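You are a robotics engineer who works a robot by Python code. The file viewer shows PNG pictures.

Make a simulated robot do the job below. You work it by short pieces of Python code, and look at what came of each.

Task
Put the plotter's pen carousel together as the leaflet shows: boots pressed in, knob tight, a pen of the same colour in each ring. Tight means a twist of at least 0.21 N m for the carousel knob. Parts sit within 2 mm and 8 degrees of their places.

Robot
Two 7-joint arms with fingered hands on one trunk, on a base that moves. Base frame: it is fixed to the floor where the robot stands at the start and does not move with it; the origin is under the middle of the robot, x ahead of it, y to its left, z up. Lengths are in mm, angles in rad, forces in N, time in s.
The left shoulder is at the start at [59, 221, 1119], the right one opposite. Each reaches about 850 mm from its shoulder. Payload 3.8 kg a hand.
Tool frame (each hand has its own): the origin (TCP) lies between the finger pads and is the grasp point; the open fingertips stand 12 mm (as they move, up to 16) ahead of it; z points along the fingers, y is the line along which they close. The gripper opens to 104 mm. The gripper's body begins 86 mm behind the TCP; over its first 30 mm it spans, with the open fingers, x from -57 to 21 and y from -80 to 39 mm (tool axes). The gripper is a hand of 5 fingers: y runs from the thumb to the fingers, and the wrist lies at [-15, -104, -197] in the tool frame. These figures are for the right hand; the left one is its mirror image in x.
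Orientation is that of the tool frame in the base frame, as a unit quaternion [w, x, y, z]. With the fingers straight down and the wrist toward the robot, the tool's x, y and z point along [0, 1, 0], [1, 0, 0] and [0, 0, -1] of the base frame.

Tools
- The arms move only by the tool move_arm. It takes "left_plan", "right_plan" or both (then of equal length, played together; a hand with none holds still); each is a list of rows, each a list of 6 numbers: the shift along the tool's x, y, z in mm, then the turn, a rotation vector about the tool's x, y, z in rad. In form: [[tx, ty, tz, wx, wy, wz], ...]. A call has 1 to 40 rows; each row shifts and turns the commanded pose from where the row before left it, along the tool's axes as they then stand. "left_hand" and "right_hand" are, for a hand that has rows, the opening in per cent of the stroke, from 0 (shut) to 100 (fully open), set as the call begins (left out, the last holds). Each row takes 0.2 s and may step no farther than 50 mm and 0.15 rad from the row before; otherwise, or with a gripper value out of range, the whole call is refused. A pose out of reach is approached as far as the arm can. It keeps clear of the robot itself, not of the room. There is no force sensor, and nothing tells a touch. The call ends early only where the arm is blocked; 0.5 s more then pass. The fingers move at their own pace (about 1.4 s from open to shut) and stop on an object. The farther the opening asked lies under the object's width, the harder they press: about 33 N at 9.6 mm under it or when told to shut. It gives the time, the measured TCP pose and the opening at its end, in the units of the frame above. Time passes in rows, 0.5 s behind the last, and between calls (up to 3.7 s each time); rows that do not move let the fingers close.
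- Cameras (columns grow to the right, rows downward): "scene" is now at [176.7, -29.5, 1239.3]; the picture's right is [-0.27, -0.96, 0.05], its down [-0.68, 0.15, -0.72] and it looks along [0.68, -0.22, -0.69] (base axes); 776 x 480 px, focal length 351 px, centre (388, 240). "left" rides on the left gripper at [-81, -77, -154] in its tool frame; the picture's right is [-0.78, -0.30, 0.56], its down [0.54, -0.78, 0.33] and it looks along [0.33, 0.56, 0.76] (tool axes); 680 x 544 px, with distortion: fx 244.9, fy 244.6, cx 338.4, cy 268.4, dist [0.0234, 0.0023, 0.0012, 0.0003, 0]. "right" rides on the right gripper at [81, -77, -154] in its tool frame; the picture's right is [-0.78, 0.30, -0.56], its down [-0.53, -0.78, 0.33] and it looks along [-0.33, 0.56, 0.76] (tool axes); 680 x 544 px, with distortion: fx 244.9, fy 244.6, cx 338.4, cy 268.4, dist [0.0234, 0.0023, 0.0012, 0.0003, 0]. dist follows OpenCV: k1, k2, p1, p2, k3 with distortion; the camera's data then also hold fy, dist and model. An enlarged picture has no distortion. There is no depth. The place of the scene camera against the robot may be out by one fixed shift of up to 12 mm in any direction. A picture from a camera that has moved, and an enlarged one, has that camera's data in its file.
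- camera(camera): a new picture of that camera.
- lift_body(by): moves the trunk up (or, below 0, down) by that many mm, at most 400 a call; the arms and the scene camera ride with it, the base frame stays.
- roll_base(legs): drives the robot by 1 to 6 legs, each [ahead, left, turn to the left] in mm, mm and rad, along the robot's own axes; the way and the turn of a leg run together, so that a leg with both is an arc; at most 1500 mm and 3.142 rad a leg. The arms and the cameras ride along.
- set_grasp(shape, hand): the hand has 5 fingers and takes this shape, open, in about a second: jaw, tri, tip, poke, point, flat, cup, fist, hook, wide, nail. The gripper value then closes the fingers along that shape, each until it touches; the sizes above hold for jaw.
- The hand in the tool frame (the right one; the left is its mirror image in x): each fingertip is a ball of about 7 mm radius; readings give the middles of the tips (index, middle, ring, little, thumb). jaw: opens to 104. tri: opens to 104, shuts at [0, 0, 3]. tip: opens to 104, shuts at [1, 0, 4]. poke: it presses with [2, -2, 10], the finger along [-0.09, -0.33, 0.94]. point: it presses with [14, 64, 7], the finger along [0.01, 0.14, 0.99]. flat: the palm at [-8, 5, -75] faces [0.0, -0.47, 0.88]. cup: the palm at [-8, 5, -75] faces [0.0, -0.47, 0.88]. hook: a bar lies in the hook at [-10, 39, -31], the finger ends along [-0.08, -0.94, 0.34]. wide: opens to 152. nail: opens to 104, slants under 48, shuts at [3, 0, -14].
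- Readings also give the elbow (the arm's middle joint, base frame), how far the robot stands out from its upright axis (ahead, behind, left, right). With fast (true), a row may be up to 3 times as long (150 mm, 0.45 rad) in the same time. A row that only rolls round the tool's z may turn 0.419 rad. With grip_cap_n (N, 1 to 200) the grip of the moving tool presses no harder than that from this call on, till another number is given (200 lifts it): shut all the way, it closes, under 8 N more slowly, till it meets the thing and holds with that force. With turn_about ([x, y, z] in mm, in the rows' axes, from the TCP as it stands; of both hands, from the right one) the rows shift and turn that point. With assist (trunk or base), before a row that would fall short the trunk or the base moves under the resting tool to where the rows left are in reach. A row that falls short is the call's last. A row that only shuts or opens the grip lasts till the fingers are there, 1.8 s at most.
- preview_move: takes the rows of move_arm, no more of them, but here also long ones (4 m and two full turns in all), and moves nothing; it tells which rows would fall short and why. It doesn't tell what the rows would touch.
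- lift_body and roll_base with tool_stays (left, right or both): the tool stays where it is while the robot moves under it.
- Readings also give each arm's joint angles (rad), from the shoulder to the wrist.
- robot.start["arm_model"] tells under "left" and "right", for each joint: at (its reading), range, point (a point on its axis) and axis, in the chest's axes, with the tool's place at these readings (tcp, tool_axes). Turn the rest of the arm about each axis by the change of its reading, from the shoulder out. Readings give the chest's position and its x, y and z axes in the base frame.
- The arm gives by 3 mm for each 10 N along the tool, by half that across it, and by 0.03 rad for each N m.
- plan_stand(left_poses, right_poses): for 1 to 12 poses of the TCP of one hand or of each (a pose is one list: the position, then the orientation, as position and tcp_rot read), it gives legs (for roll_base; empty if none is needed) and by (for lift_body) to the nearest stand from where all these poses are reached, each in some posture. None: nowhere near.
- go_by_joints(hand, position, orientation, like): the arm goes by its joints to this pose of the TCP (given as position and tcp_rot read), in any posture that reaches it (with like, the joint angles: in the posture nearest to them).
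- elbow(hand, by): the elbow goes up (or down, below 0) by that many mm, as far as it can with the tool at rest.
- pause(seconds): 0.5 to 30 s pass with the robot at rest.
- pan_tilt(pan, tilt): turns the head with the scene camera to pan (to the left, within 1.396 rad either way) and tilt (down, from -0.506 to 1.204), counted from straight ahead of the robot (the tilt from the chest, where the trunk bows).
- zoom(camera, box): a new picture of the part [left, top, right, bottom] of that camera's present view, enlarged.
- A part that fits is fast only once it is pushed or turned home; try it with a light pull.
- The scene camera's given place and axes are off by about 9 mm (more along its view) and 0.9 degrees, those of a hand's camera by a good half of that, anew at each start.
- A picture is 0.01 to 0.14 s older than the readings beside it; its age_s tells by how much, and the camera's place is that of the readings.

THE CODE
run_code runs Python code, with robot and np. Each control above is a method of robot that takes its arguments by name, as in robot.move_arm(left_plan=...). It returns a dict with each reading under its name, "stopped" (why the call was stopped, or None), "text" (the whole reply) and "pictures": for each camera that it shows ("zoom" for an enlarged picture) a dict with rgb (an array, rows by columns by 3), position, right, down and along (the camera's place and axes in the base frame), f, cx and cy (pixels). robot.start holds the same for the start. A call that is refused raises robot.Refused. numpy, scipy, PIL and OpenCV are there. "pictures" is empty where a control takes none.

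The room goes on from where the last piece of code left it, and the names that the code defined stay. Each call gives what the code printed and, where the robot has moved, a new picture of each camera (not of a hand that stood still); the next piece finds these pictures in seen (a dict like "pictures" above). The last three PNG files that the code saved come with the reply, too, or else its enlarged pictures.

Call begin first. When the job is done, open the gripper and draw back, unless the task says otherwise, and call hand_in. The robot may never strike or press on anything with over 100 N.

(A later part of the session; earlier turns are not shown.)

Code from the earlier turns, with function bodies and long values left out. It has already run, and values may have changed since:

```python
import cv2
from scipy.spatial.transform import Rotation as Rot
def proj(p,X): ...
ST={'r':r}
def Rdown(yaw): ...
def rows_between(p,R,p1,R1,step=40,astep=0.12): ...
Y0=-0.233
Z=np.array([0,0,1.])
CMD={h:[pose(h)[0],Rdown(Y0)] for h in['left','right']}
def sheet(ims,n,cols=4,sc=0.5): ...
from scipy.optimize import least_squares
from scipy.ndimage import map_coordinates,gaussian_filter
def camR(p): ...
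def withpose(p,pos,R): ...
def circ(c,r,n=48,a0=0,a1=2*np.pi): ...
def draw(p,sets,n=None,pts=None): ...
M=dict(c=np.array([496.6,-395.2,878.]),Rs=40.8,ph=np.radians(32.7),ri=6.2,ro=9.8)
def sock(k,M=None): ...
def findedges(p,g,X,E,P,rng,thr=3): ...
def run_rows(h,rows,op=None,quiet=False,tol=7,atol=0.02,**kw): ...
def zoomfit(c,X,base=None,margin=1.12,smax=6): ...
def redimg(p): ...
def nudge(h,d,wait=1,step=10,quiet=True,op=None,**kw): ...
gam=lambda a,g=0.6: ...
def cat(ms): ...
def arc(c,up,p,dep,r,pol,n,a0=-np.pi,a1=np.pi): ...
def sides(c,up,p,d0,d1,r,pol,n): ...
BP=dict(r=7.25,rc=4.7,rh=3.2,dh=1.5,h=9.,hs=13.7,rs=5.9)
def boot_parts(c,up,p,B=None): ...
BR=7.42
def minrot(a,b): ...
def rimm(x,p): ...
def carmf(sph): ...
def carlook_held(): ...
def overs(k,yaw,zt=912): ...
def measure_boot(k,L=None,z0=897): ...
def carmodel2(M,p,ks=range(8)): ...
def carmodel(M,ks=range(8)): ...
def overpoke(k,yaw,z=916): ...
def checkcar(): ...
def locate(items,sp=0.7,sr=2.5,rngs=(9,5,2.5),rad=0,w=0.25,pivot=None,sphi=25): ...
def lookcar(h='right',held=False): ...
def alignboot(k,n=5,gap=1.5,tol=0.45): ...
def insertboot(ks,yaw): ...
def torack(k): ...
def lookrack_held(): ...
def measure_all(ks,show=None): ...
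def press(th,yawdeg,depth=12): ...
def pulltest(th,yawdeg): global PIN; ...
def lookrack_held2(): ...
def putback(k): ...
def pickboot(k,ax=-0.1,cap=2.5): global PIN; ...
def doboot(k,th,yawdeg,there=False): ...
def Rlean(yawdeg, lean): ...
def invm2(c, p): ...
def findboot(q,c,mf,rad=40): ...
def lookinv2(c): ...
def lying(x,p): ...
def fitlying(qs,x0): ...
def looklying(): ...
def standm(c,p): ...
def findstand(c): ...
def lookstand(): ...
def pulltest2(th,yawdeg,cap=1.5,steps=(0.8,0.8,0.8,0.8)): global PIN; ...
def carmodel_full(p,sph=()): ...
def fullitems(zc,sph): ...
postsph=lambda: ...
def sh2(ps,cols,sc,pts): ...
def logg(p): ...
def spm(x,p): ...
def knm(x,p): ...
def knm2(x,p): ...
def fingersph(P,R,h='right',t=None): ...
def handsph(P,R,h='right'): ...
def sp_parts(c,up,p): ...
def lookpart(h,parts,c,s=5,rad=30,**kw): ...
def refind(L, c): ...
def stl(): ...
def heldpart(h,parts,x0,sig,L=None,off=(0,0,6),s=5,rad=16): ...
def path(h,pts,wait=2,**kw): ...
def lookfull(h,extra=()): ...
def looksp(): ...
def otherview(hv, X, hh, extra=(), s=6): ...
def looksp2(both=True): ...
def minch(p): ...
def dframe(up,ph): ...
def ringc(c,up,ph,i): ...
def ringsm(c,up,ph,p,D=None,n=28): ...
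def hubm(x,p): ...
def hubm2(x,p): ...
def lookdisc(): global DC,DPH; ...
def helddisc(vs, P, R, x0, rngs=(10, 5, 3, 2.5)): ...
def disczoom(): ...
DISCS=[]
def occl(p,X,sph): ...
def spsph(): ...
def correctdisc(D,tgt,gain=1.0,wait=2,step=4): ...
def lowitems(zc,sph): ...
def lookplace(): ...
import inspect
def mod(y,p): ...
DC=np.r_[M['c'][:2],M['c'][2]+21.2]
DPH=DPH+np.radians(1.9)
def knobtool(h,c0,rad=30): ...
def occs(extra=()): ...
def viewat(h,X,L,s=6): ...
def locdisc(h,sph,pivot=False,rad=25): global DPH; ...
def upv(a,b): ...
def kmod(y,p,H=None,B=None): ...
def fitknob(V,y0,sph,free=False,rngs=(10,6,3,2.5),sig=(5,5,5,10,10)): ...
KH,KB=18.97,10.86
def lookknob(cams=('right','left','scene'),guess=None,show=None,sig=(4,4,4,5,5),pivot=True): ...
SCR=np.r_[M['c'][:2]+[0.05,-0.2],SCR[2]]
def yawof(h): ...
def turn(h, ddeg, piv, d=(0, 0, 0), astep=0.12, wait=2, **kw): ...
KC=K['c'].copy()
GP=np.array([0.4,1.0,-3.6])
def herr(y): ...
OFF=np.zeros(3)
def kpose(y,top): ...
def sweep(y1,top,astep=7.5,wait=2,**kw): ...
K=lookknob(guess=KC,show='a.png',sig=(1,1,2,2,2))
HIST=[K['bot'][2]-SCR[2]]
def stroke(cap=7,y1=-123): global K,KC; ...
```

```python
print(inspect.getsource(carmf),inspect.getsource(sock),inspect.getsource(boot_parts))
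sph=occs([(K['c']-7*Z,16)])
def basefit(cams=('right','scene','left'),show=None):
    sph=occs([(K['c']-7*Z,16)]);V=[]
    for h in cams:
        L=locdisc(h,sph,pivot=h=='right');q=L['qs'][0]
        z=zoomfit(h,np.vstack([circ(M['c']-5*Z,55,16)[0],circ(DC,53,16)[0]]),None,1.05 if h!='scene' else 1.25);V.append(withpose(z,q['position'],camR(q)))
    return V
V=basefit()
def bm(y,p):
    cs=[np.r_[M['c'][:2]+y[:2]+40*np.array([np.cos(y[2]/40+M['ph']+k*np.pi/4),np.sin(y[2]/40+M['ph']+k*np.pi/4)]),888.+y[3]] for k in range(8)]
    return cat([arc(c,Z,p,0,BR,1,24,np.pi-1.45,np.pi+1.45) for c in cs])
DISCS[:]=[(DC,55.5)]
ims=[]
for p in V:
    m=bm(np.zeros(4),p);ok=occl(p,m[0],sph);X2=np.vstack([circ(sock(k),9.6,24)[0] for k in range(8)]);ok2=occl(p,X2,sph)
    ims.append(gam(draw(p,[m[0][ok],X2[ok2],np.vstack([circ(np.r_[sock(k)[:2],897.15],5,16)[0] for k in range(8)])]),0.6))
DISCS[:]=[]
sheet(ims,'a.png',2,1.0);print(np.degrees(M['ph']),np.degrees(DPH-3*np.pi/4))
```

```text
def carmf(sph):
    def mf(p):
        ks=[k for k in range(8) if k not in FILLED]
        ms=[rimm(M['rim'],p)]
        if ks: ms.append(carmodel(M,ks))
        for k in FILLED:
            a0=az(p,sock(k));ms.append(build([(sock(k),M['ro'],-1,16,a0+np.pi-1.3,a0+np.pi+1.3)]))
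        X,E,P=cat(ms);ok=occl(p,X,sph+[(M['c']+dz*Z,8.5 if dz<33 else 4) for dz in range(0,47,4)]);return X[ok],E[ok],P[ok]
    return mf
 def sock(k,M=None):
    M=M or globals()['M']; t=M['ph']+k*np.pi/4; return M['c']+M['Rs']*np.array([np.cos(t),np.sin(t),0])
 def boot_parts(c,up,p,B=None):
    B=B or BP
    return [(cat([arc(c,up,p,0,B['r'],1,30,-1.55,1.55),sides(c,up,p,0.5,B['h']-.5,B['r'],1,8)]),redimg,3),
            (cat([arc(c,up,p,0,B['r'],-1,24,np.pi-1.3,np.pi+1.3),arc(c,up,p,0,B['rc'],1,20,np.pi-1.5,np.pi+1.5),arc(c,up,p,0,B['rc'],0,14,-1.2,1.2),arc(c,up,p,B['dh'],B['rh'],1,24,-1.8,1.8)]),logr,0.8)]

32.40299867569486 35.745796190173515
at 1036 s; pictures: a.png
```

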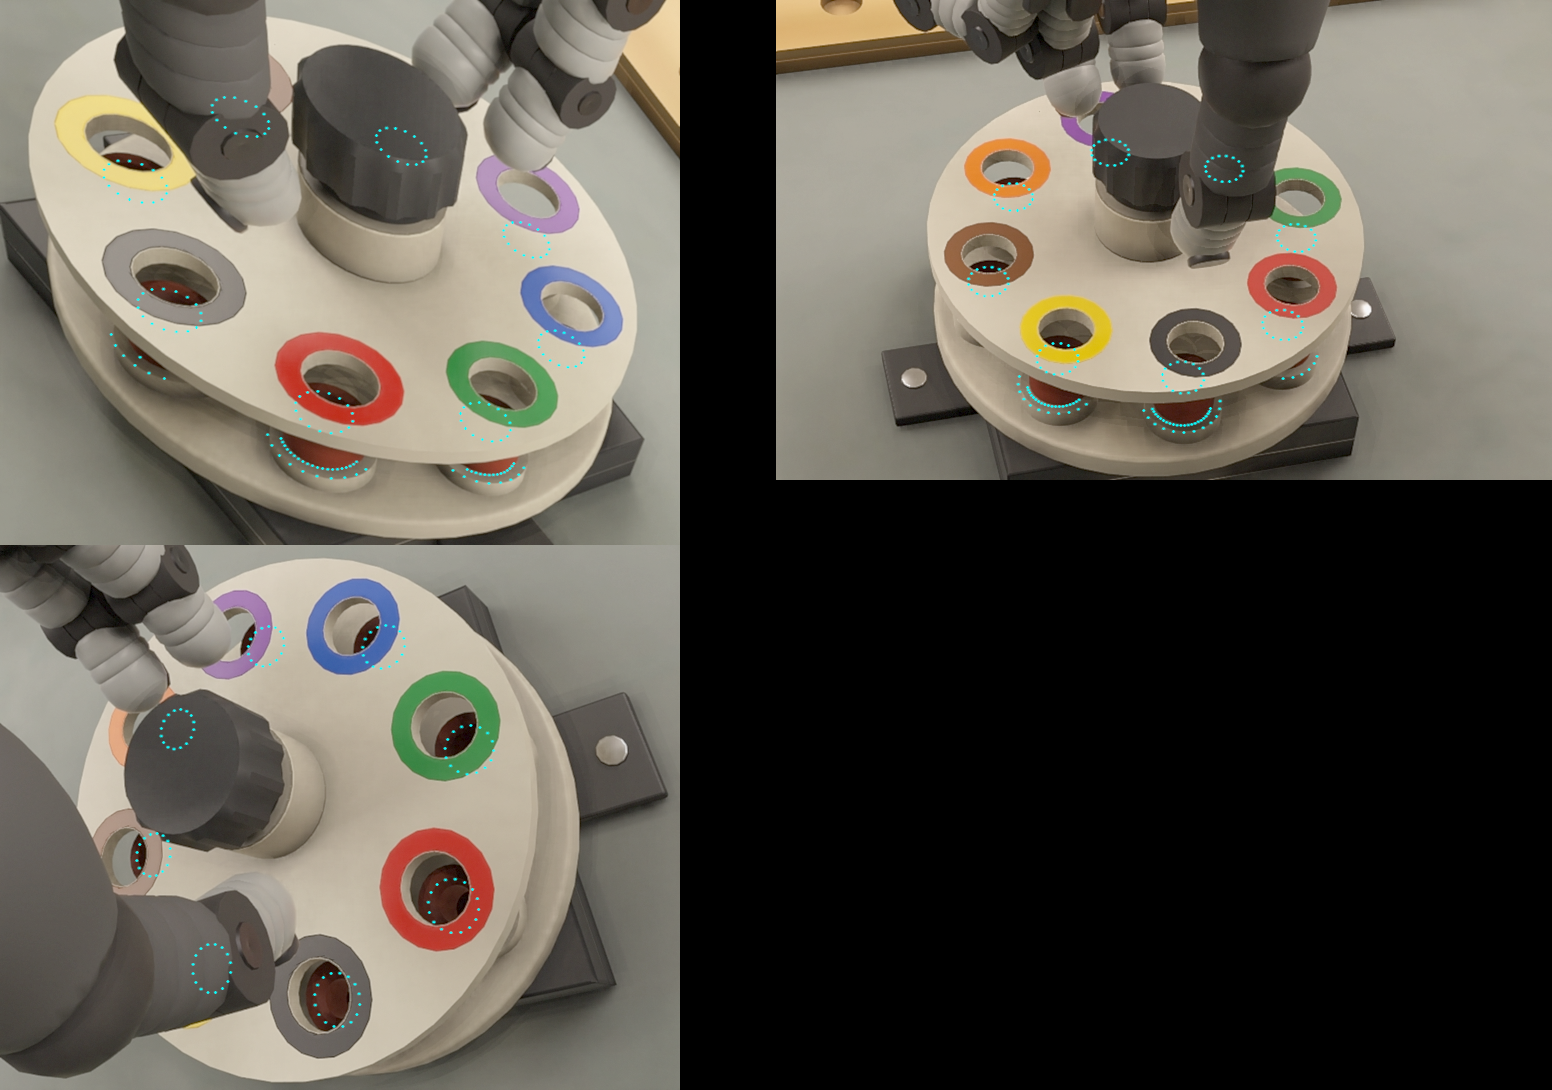

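```python
print(BP,BR)
def bcs(y): return [np.r_[M['c'][:2]+y[:2]+40*np.array([np.cos(np.radians(y[2])+k*np.pi/4),np.sin(np.radians(y[2])+k*np.pi/4)]),897.15+y[3]] for k in range(8)]
def bm(y,p):
    return cat([cat([arc(c,Z,p,9.1,BR,1,24,np.pi-1.45,np.pi+1.45),sides(c,Z,p,1,8,BP['r'],1,8),arc(c,Z,p,0,BP['r'],1,30,-1.5,1.5)]) for c in bcs(y)])
def discvis(p,X,mg=0.7):
    o=p['position'];ok=np.ones(len(X),bool);hole=np.full(len(X),True)
    RC=np.array([ringc(DC,Z,DPH,i)[:2] for i in range(8)]);out=np.ones(len(X),bool);ins=np.ones((len(X),8),bool)
    for dz in(0,-3.8):
        t=(DC[2]+dz-o[2])/(X[:,2]-o[2]);Y=(o+t[:,None]*(X-o))[:,:2]
        out&=np.linalg.norm(Y-DC[:2],axis=1)>54+mg;ins&=np.linalg.norm(Y[:,None]-RC[None],axis=2)<6.3-mg
    return out|ins.any(1)
def fitbase(V,sph,y0=None,show=None):
    y=np.array([0,0,np.degrees(M['ph']),0.]) if y0 is None else np.array(y0,float);y00=y.copy()
    for rng in(8,5,3,2.5):
        O=[]
        for p in V:
            m=bm(y,p);f,n,ok=findedges(p,redimg(p),*m,rng);O.append((f,n,ok&occl(p,m[0],sph)&discvis(p,m[0])))
        raw=lambda y:np.concatenate([((proj(p,bm(y,p)[0])-f)*n).sum(1)[ok] for p,(f,n,ok) in zip(V,O)])
        y=least_squares(lambda u:np.r_[raw(u),(u-y00)/[1,1,5,1]],y,loss='cauchy',f_scale=0.7 if rng<4 else 2).x
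    e=raw(y);print('base-disc: xy',y[:2],'phase',y[2].round(2),'disc',np.degrees(DPH-3*np.pi/4).round(2),'rel',(np.degrees(DPH-3*np.pi/4)-y[2]).round(2),'gap err',y[3].round(2),np.median(abs(e)).round(2),(abs(e)<1).sum(),len(e))
    if show: sheet([gam(draw(p,[bm(y,p)[0][o[2]]]),0.6) for p,o in zip(V,O)],show,2,1.0)
    return y
y=fitbase(V,sph,show='a.png')
for p in V: fitbase([p],sph,y)
```

```text
{'r': np.float64(7.417130366689799), 'rc': np.float64(4.925059677704054), 'rh': np.float64(3.4969349083085097), 'dh': np.float64(1.254964165694476), 'h': 9.0, 'hs': 13.7, 'rs': 5.9} 7.42
base-disc: xy [-0.02 -0.41] phase 32.5 disc 35.75 rel 3.24 gap err 0.02 0.69 160 258
base-disc: xy [1.06 0.37] phase 32.49 disc 35.75 rel 3.25 gap err -1.45 0.53 73 80
base-disc: xy [ 1.68 -1.1 ] phase 33.1 disc 35.75 rel 2.65 gap err -1.96 0.24 84 98
base-disc: xy [ 0.23 -0.18] phase 32.47 disc 35.75 rel 3.27 gap err -0.75 0.16 71 71
at 1036 s; pictures: a.png
```

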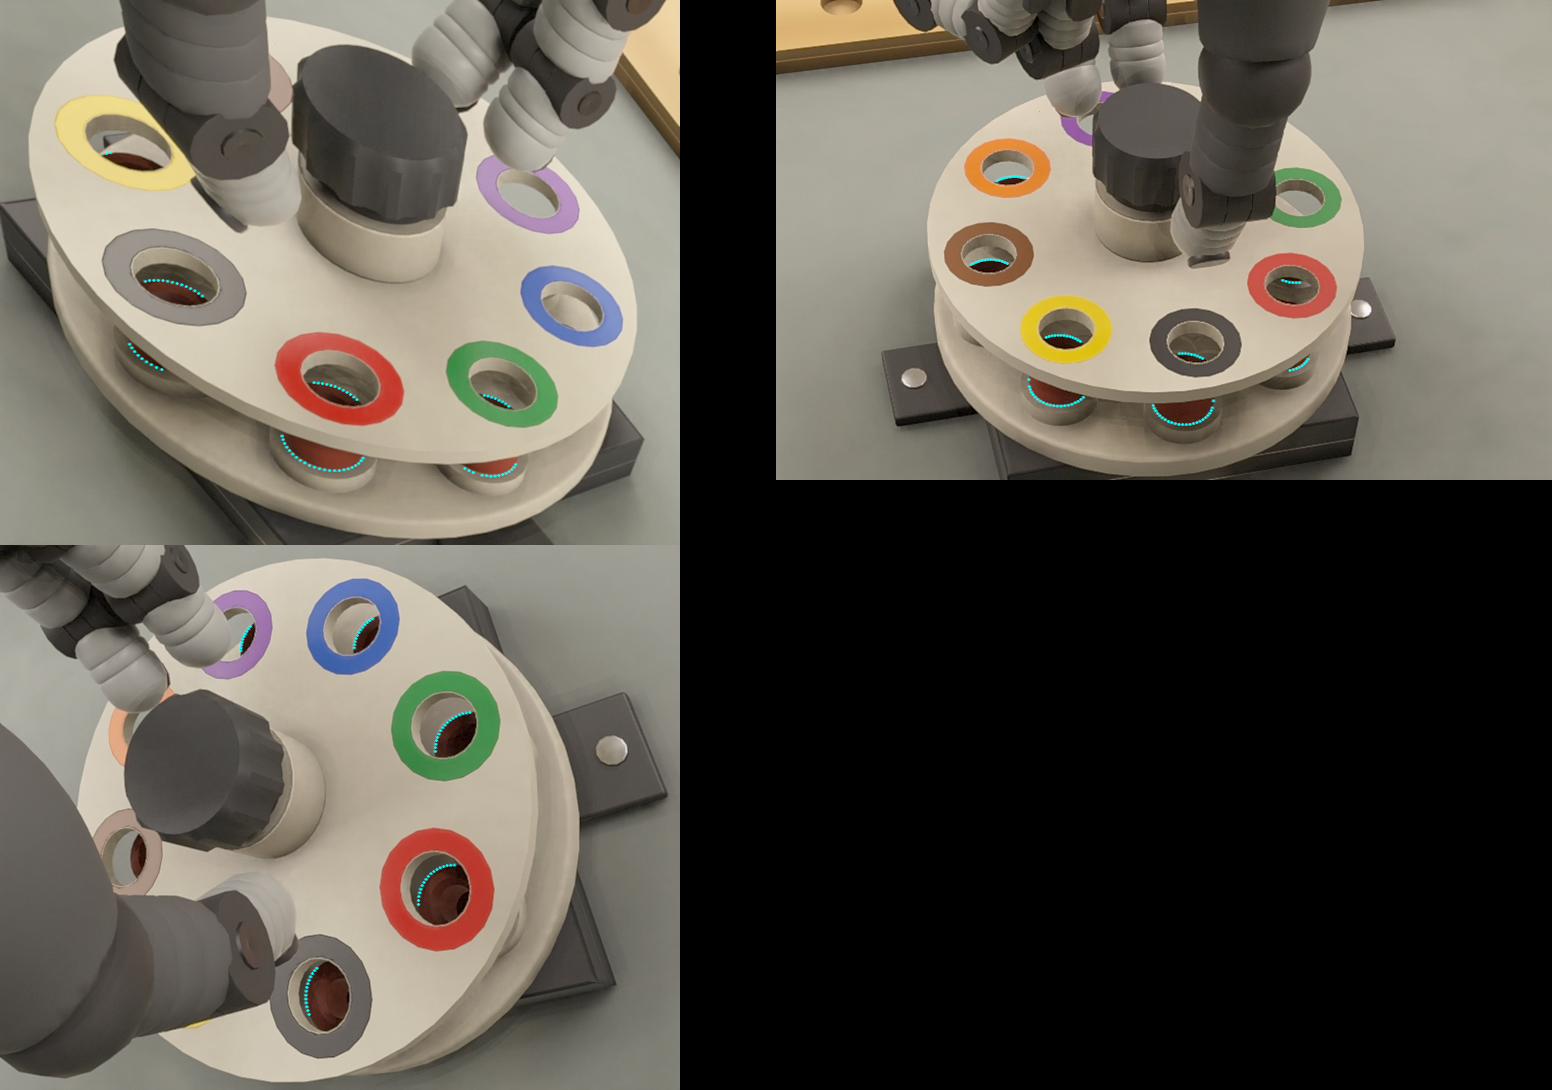

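```python
M['ph']=np.radians(32.5)
def unwrap(p,c,r=14.3,d0=0,d1=18,nth=360,nd=72):
    th=np.radians(np.arange(nth)*360/nth);d=np.linspace(d0,d1,nd)
    X=np.stack([c[0]+r*np.cos(th)[None]+0*d[:,None],c[1]+r*np.sin(th)[None]+0*d[:,None],c[2]-d[:,None]+0*th[None]],-1).reshape(-1,3)
    u=proj(p,X);return map_coordinates(logg(p),[u[:,1]-.5,u[:,0]-.5],order=1,mode='nearest').reshape(nd,nth),X.reshape(nd,nth,3)
ims=[]
for p in K['V']:
    I,X=unwrap(p,K['c']);a=np.degrees(np.arctan2(*(p['position']-K['c'])[[1,0]]))%360;print(p['cam'],a)
    I=np.roll(I,int(180-a),1)[:,80:280];I=np.clip((I-260)*1.6,0,255);ims.append(np.repeat(cv2.resize(I,None,fx=6,fy=4)[...,None],3,2).astype(np.uint8))
sheet(ims,'a.png',1,1.0)
```

```text
right 218.72857189914043
left 223.30057976180362
scene 151.74568786617806
at 1036 s; pictures: a.png
```

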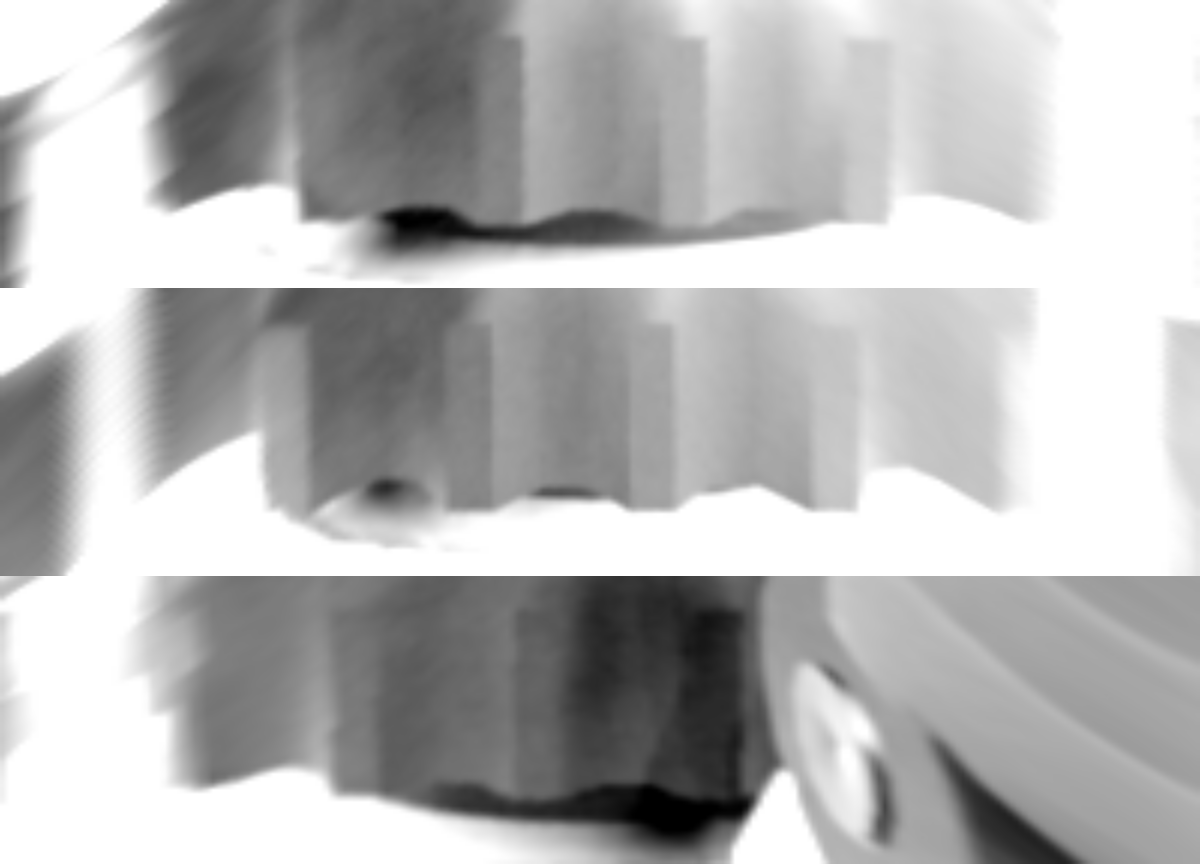

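```python
from scipy.ndimage import gaussian_filter1d as gf1
def flute(p,c,sph=()):
    I,X=unwrap(p,c,14.5,3.2,11.5,1440,24);a=np.degrees(np.arctan2(*(p['position']-c)[[1,0]]))
    th=np.arange(1440)/4;vis=np.abs((th-a+180)%360-180)<48
    ok=np.ones(X.shape[:2],bool) if not len(sph) else occl(p,X[::6].reshape(-1,3),list(sph)).reshape(-1,1440).repeat(6,0)
    vis&=ok.mean(0)>0.7
    pr=np.median(I,0);g=gf1(pr,1.5,order=1,mode='wrap');g=np.abs(g-gf1(g,10,mode='wrap'));g=np.minimum(g,np.percentile(g[vis],97)) if vis.sum()>20 else g*0
    g=g*vis;cnt=vis.reshape(12,120).sum(0);f=g.reshape(12,120).sum(0)/np.maximum(cnt,1)
    s=np.roll(f,15)+np.roll(f,-15);k=s.argmax();return k/4,s
def knobphase(K):
    fs=fingersph(K['Pv'],K['Rv'],'left');o=[flute(p,K['c'],fs) for p in K['V']]
    s=sum(x[1]/max(x[1].mean(),1e-6)*(2 if p['cam']=='left' else 1) for x,p in zip(o,K['V']));return s.argmax()/4,[x[0] for x in o]
print(knobphase(K))
stroke();print(knobphase(K))
y=fitbase(basefit(),occs([(K['c']-7*Z,16)]))
```

```text
(np.float64(21.25), [np.float64(21.25), np.float64(21.0), np.float64(13.75)])
 t 1048.2 bot-tip [  0.1   -0.15 -11.37] tilt% [-0.9  0.4] intool [ 0.16  2.47 -4.88] 0.34 248 273 | disc [(148, 149), (132, 133), (np.int64(158), np.int64(158))] ph 35.1 hand-cmd [-0.44 -1.92 -0.21]
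   open 22.8 21.5 dz -0.54
(np.float64(7.5), [np.float64(7.25), np.float64(7.25), np.float64(7.75)])
base-disc: xy [-0.02 -0.43] phase 31.28 disc 35.04 rel 3.76 gap err 0.04 0.7 152 252
at 1048 s; pictures: scene, a.png
```

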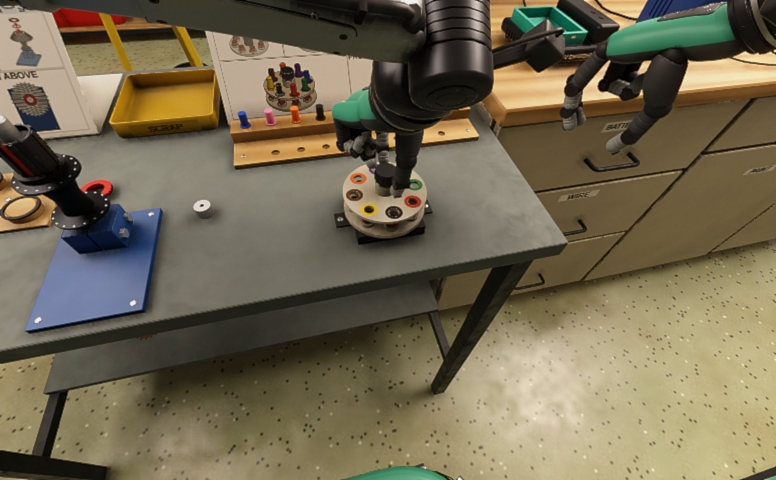

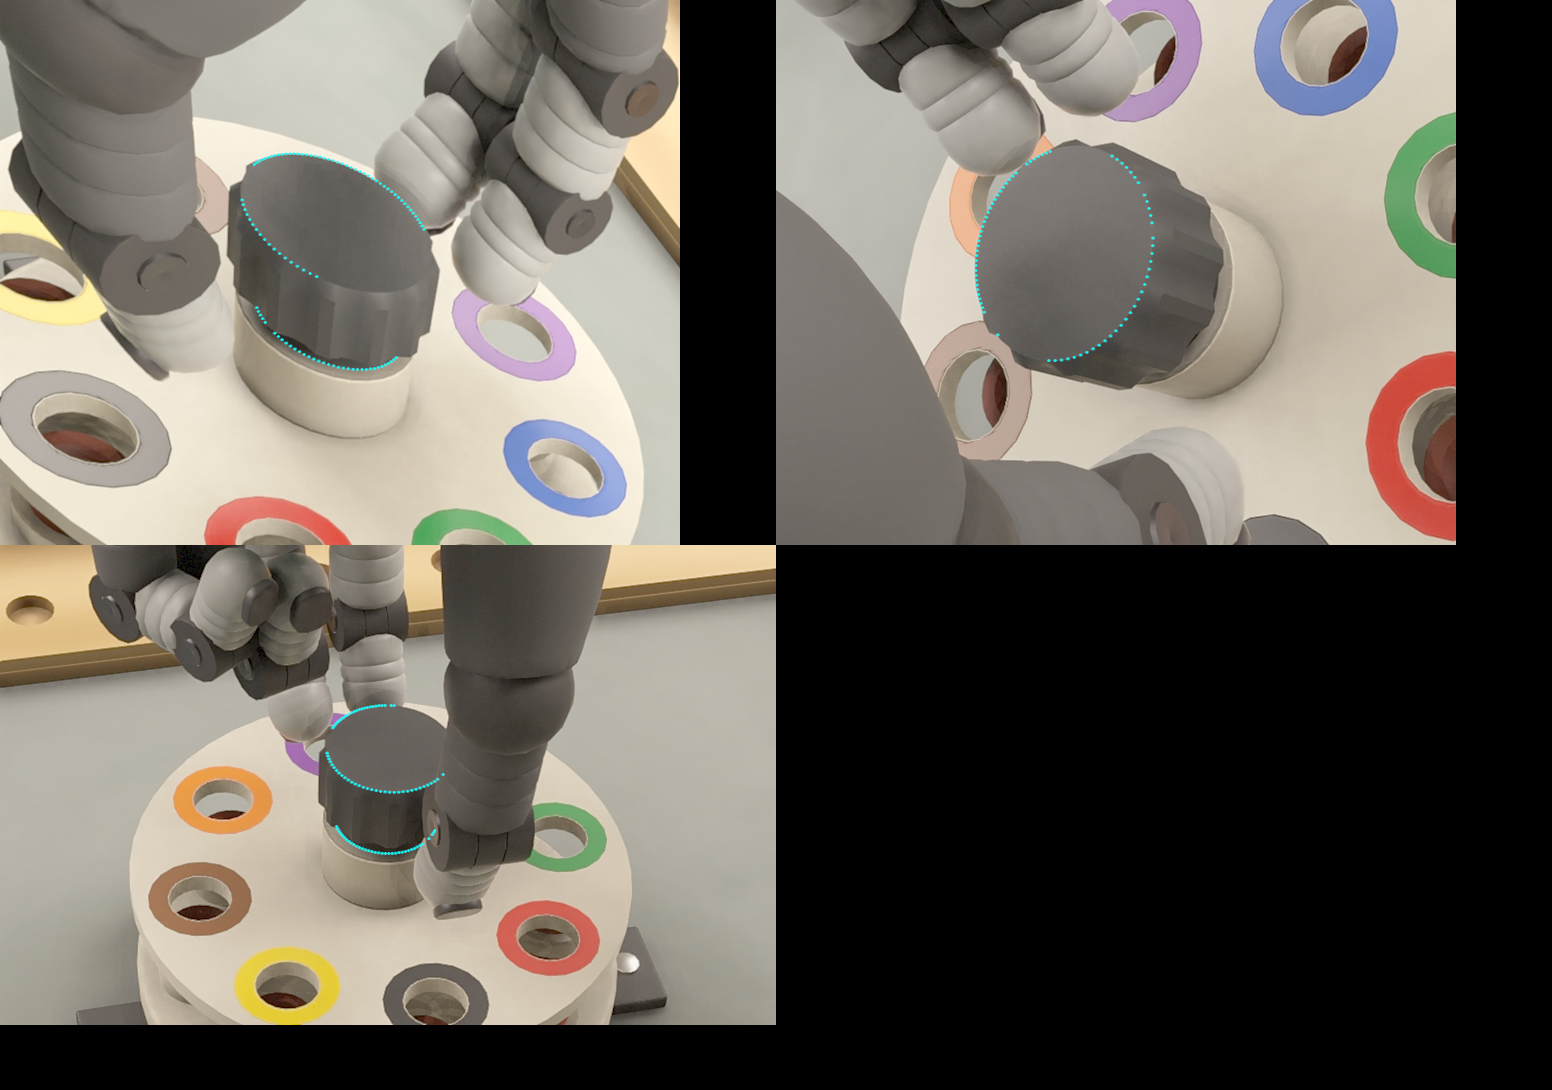

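```python
M['ph']=np.radians(y[2])
def relphase(show=None):
    V=basefit();y=fitbase(V,occs([(K['c']-7*Z,16)]),show=show);M['ph']=np.radians(y[2]);return np.degrees(DPH-3*np.pi/4)-y[2]
def handat(h='left'):
    L=locdisc(h,occs([(K['c']-7*Z,16)]));ST['Pv']=L['P'];return L['P'],L['R']
turn('left',-12,np.array([0,1,0.]),wait=1)
for i in range(3):
    P,R=handat();e=np.r_[SCR[:2],DC[2]]-(P+R@np.array([0.2,1.0,11.3]));print(e)
    if np.linalg.norm(e)<0.7: break
    nudge('left',e*(1 if i==0 else 0.7),step=6,wait=2)
r=run_rows('left',[[0.]*6]*6,op=0,quiet=True,grip_cap_n=3);print(r['left_opening'],r['left_fingertips'])
rel=relphase()
turn('left',-rel*0.9,np.array([0.2,1,0.]),astep=0.03)
rel=relphase('a.png')
```

```text
[  0.76  -0.24 -16.4 ]
[-0.74  0.76  0.17]
[-0.68  0.21  0.45]
16.0 [[-9.0, 14.7, 5.4], [7.8, 15.0, 3.9], [25.0, -7.6, -58.9], [35.9, -8.2, -65.7], [-0.6, -18.3, 3.6]]
base-disc: xy [ 0.37 -0.3 ] phase 31.35 disc 34.14 rel 2.79 gap err 0.17 0.68 174 245
base-disc: xy [ 0.38 -0.14] phase 31.28 disc 31.64 rel 0.36 gap err 0.24 0.48 197 252
at 1055 s; pictures: scene, left, a.png
```

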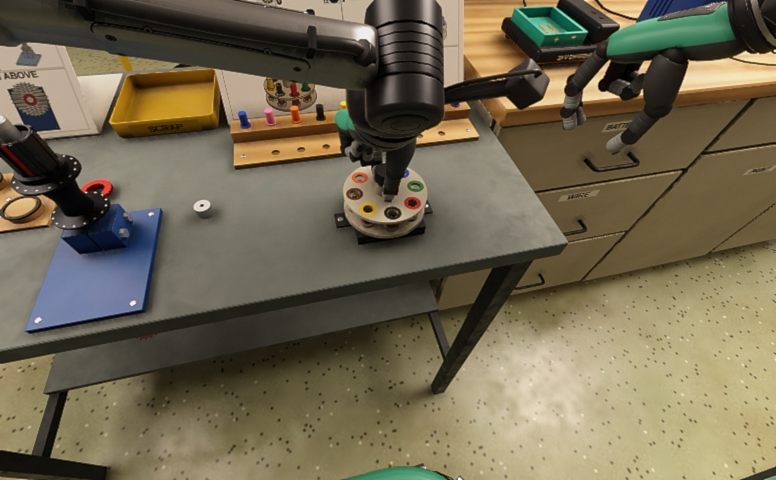

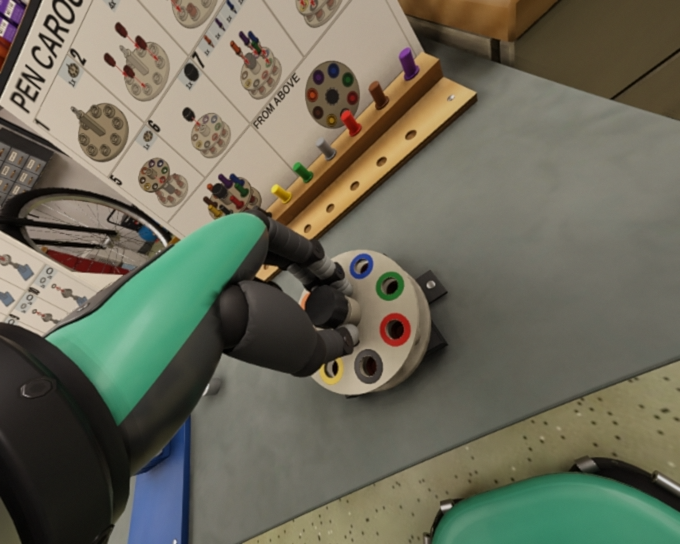

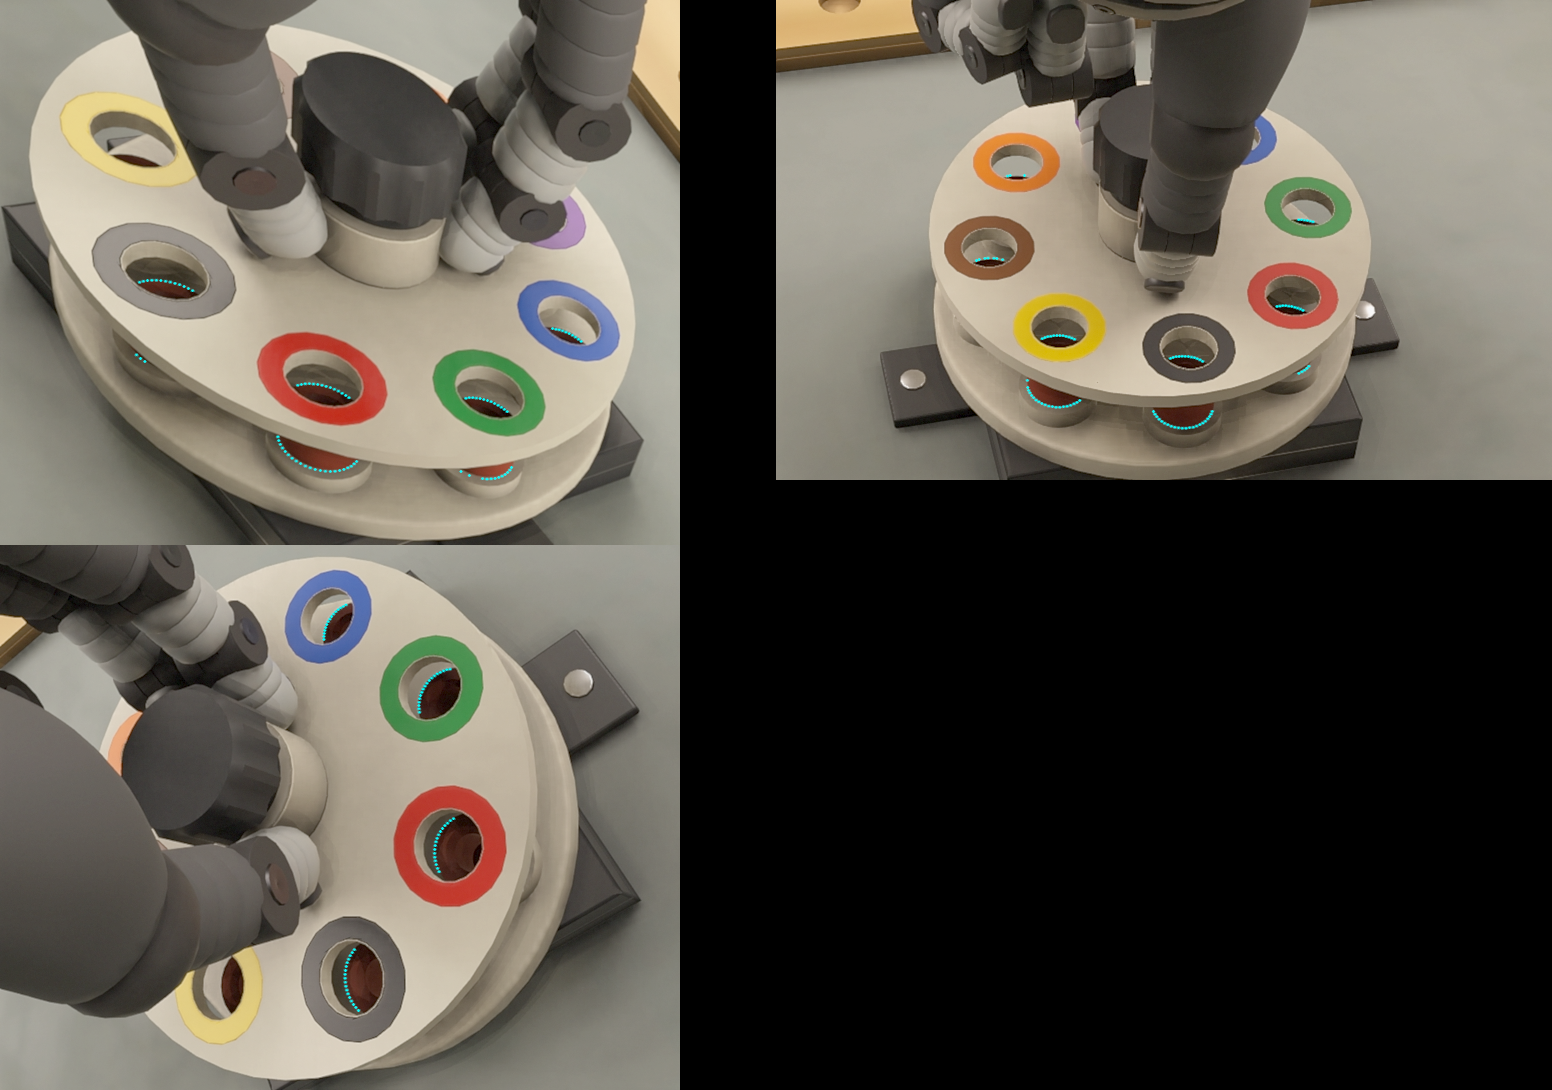

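```python
run_rows('left',[[0.]*6]*3,op=40,quiet=True)
nudge('left',[0,0,16],step=8,wait=0)
sweep(12,K['c'][2])
def state(show=None):
    global K
    import io,contextlib
    with contextlib.redirect_stdout(io.StringIO()):
        K=lookknob(guess=np.r_[SCR[:2],K['c'][2]],show=show,sig=(1,1,1,2,2));rel=relphase()
    kp=knobphase(K);hy=np.degrees(np.arctan2(K['Rv'][1,1],K['Rv'][0,1])-Y0)
    S=dict(t=ST['r']['time_s'],cmd=yawof('left'),hand=hy,kp=kp[0],z=K['bot'][2]-SCR[2],base=np.degrees(M['ph']),rel=rel)
    print('t %.0f cmd %.1f hand-cmd %.2f knob %.2f %s knob-hand %.2f z %.2f base %.2f rel %.2f'%(S['t'],S['cmd'],hy-S['cmd'],kp[0],np.array(kp[1]),(kp[0]-hy)%30,S['z'],S['base'],rel),'tool',K['t'],'op',ST['r']['left_opening'],K['inl'])
    return S
S=state()
e=K['Rv']@(K['t']-GP)
if np.linalg.norm(e)>0.8: nudge('left',0.7*e,wait=1)
run_rows('left',[[0.]*6]*4,op=0,quiet=True,grip_cap_n=7)
S0=S=state()
for i in range(6):
    turn('left',-20,K['t']*[1,1,0]*0.5+GP*[0.5,0.5,0],np.r_[0.5*(K['Rv']@(K['t']-GP))[:2],-0.07]);S1=state('a.png')
    slip=((S1['kp']-S1['hand'])-(S['kp']-S['hand'])+8)%30-8;S=S1
    if slip>4 or abs(S1['base']-S0['base'])>3: break
```

```text
t 1059 cmd 12.0 hand-cmd -0.22 knob 7.50 [7.5 7.5 7.5] knob-hand 25.72 z -11.30 base 31.31 rel -0.07 tool [-0.13  1.22 -5.97] op 43.0 236
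t 1061 cmd 12.0 hand-cmd -0.36 knob 8.25 [8.25 8.   8.75] knob-hand 26.61 z -11.34 base 32.37 rel -0.11 tool [ 0.68  0.76 -4.97] op 21.1 208
t 1063 cmd -8.0 hand-cmd -0.18 knob 20.75 [28. 28. 21.] knob-hand 28.93 z -11.42 base 31.87 rel -0.13 tool [ 0.72  0.63 -5.5 ] op 20.8 175
t 1064 cmd -28.0 hand-cmd -0.39 knob 0.75 [2.25 1.   0.  ] knob-hand 29.14 z -11.05 base 32.22 rel -0.48 tool [ 0.39  0.07 -5.82] op 21.7 189
t 1066 cmd -48.0 hand-cmd -0.04 knob 12.25 [13.   12.25 18.75] knob-hand 0.29 z -11.12 base 32.00 rel -0.26 tool [ 0.37  0.26 -5.3 ] op 22.0 216
t 1067 cmd -68.0 hand-cmd -0.37 knob 21.50 [25.25 21.5   1.  ] knob-hand 29.87 z -10.64 base 32.31 rel -0.57 tool [ 0.27  0.36 -5.48] op 22.0 191
t 1069 cmd -88.0 hand-cmd -0.43 knob 3.00 [7.   3.25 5.  ] knob-hand 1.43 z -10.43 base 32.49 rel -0.76 tool [ 0.03 -0.1  -5.35] op 21.2 161
t 1070 cmd -108.0 hand-cmd -0.66 knob 20.00 [17.5  20.   14.75] knob-hand 8.66 z -11.39 base 32.03 rel -0.29 tool [ 0.91  0.22 -5.07] op 20.0 147
at 1070 s; pictures: scene, left, a.png
```

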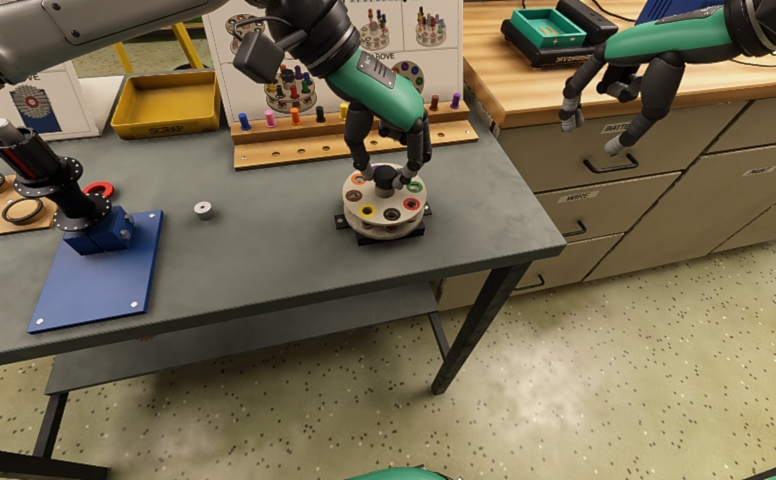

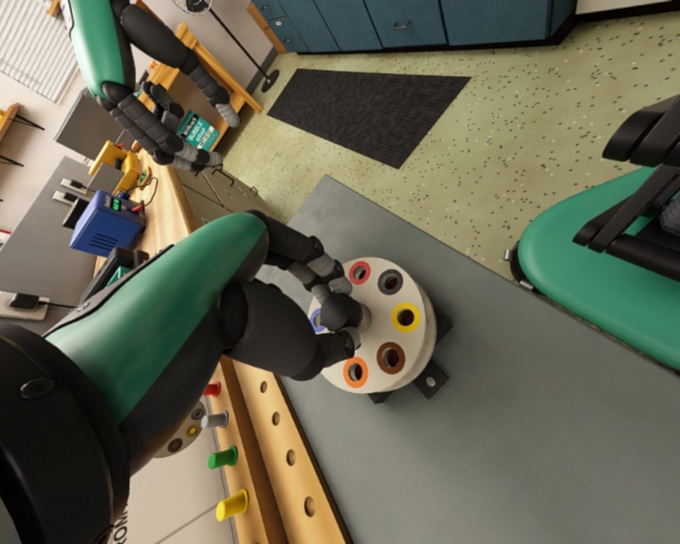

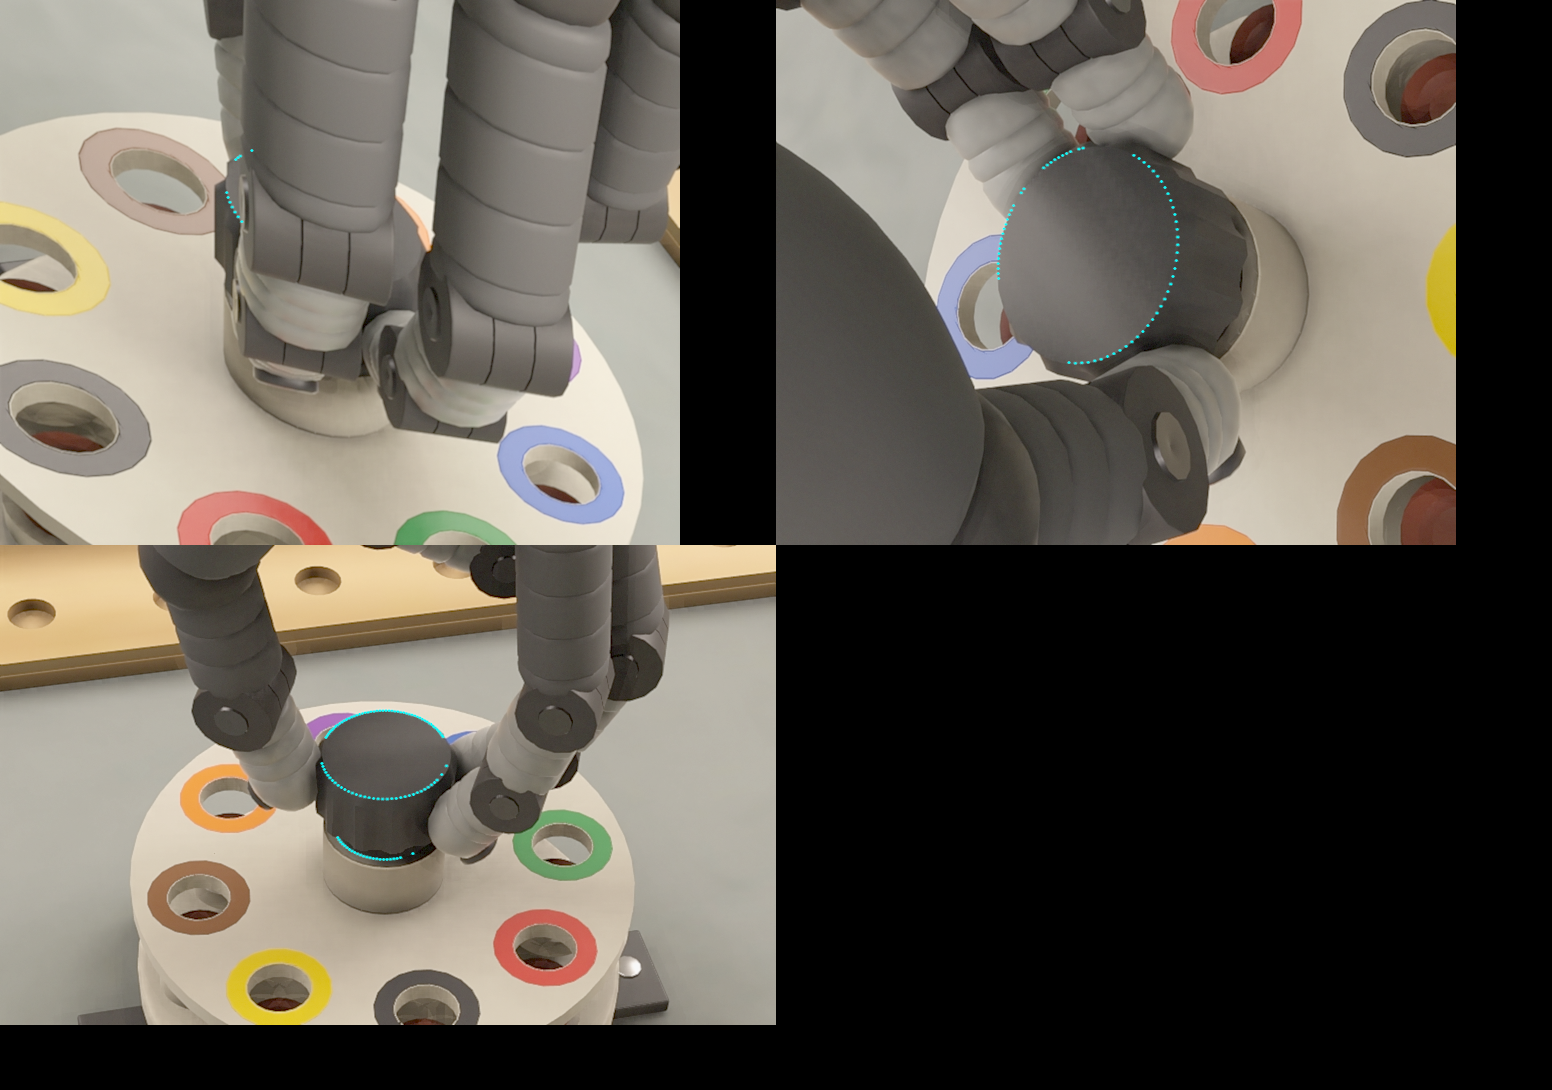

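```python
run_rows('left',[[0.]*6]*3,op=40,quiet=True)
K['c'][2]=SCR[2]-11.6+KH
sweep(12,K['c'][2]+1,astep=8.4)
S=state('a.png');print(K['y'])
```

```text
t 1076 cmd 12.0 hand-cmd -0.17 knob 13.00 [13.5 13.   5.5] knob-hand 1.17 z -11.69 base 31.80 rel 0.28 tool [ 1.25  0.81 -3.41] op 40.8 241
[ 488.99 -395.26  942.29   -0.8     0.7 ]
at 1076 s; pictures: scene, left, a.png
```

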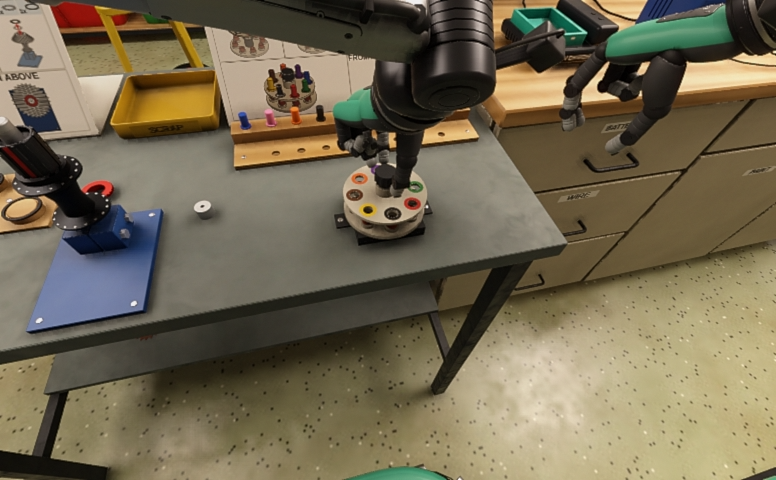

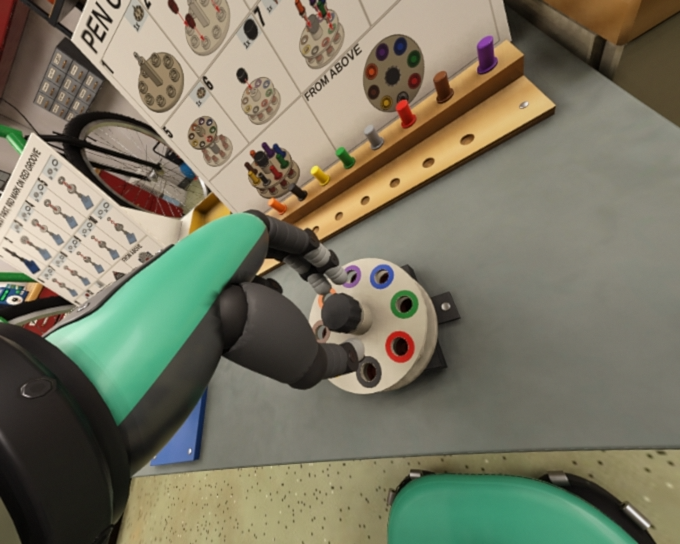

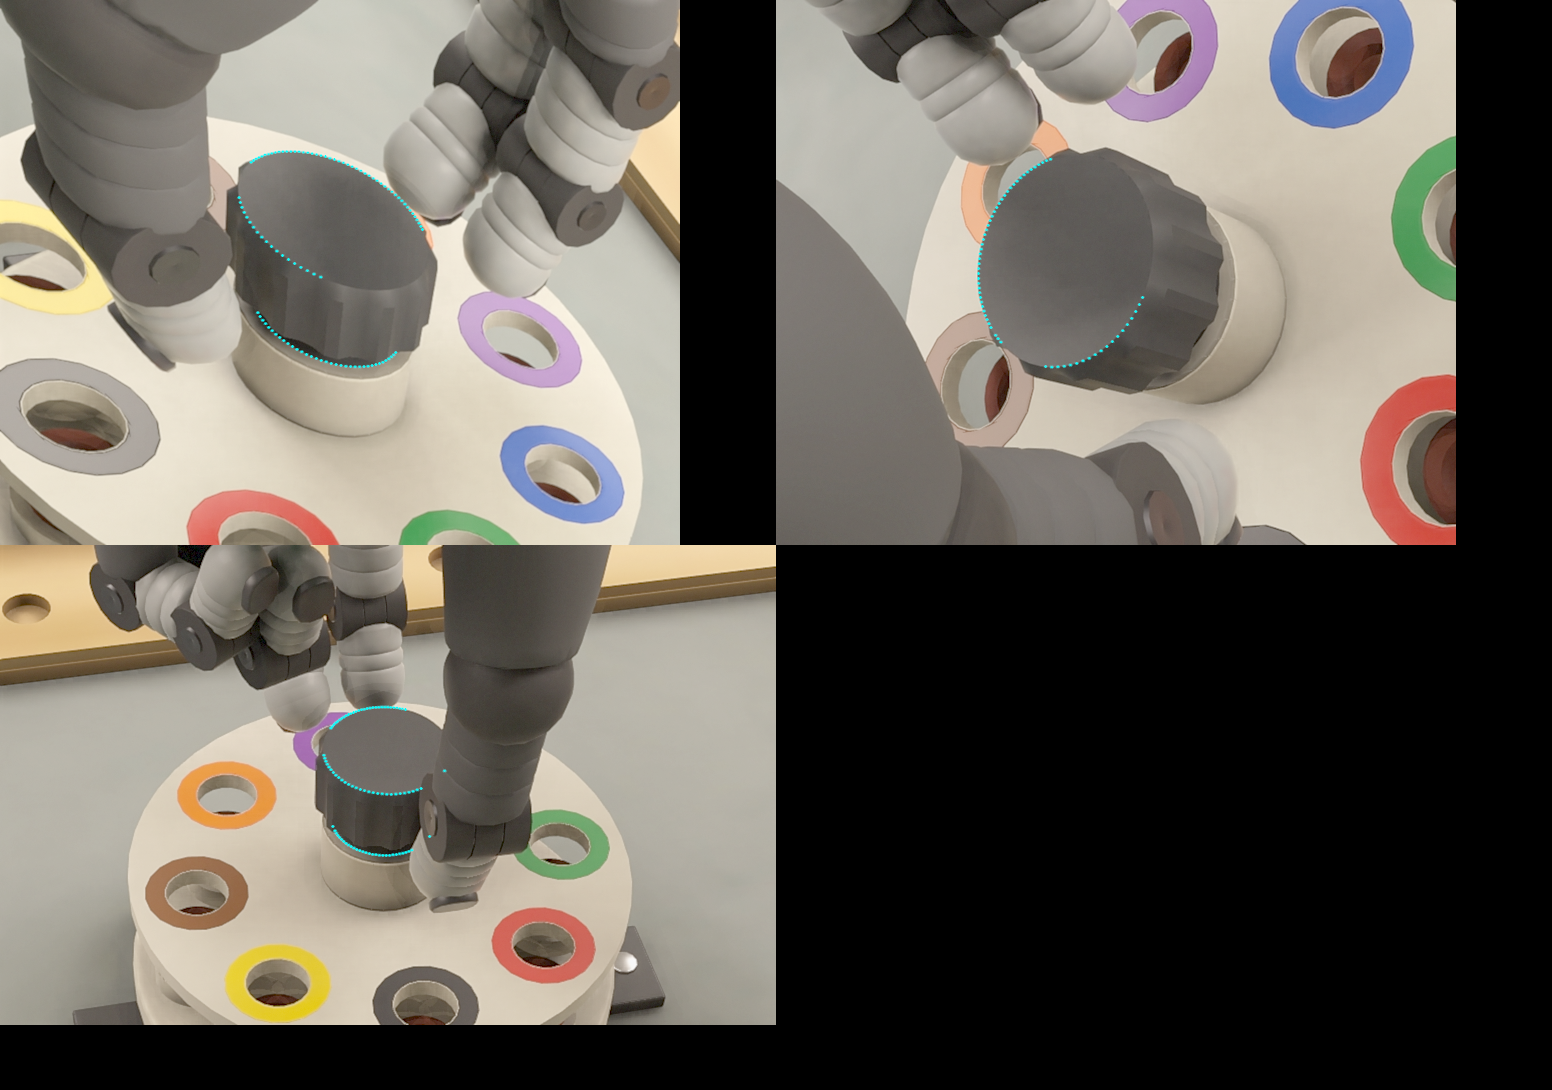

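```python
def regrip(cap,dz=-1.0):
    global K
    for i in range(2):
        e=K['Rv']@(K['t']-GP)
        if np.linalg.norm(e)<0.7: break
        nudge('left',0.7*e,wait=2);P,R=handat();K['t']=R.T@(K['c']-P);K['Rv']=R
    run_rows('left',[[0.]*6]*4,op=0,quiet=True,grip_cap_n=cap)
    nudge('left',[0,0,dz],wait=1)
regrip(7)
S0=S=state()
for i in range(5):
    y0=yawof('left');turn('left',-15,GP*[1,1,0],np.r_[(herr(y0)-herr(y0-15))[:2],-0.1]);S1=state('a.png')
    slip=((S1['kp']-S1['hand'])-(S['kp']-S['hand'])+8)%30-8;S=S1
    if slip>5 or abs(S1['base']-S0['base'])>3: break
```

```text
t 1080 cmd 12.0 hand-cmd -0.29 knob 13.25 [13.25 13.   11.  ] knob-hand 1.54 z -11.72 base 32.09 rel 0.21 tool [ 0.98  1.26 -4.3 ] op 22.2 204
t 1081 cmd -3.0 hand-cmd -0.40 knob 2.50 [ 2.5   2.25 24.75] knob-hand 5.90 z -11.73 base 31.40 rel 0.21 tool [ 0.27  1.2  -4.5 ] op 22.4 196
t 1082 cmd -18.0 hand-cmd -0.29 knob 15.75 [16.25 15.75 15.5 ] knob-hand 4.04 z -11.67 base 31.60 rel 0.27 tool [ 0.32  1.01 -4.8 ] op 21.1 172
t 1083 cmd -33.0 hand-cmd -0.61 knob 1.00 [1.25 0.25 4.  ] knob-hand 4.61 z -11.79 base 31.66 rel 0.25 tool [ 0.2   1.3  -4.73] op 21.3 207
t 1084 cmd -48.0 hand-cmd -0.59 knob 16.50 [16.5  16.25 17.5 ] knob-hand 5.09 z -11.95 base 31.59 rel -0.03 tool [ 0.21  1.42 -4.52] op 21.3 228
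t 1085 cmd -63.0 hand-cmd -0.45 knob 1.75 [2.   1.75 2.75] knob-hand 5.20 z -11.95 base 31.68 rel -0.26 tool [ 0.17  1.63 -4.43] op 21.2 258
at 1085 s; pictures: scene, left, a.png
```

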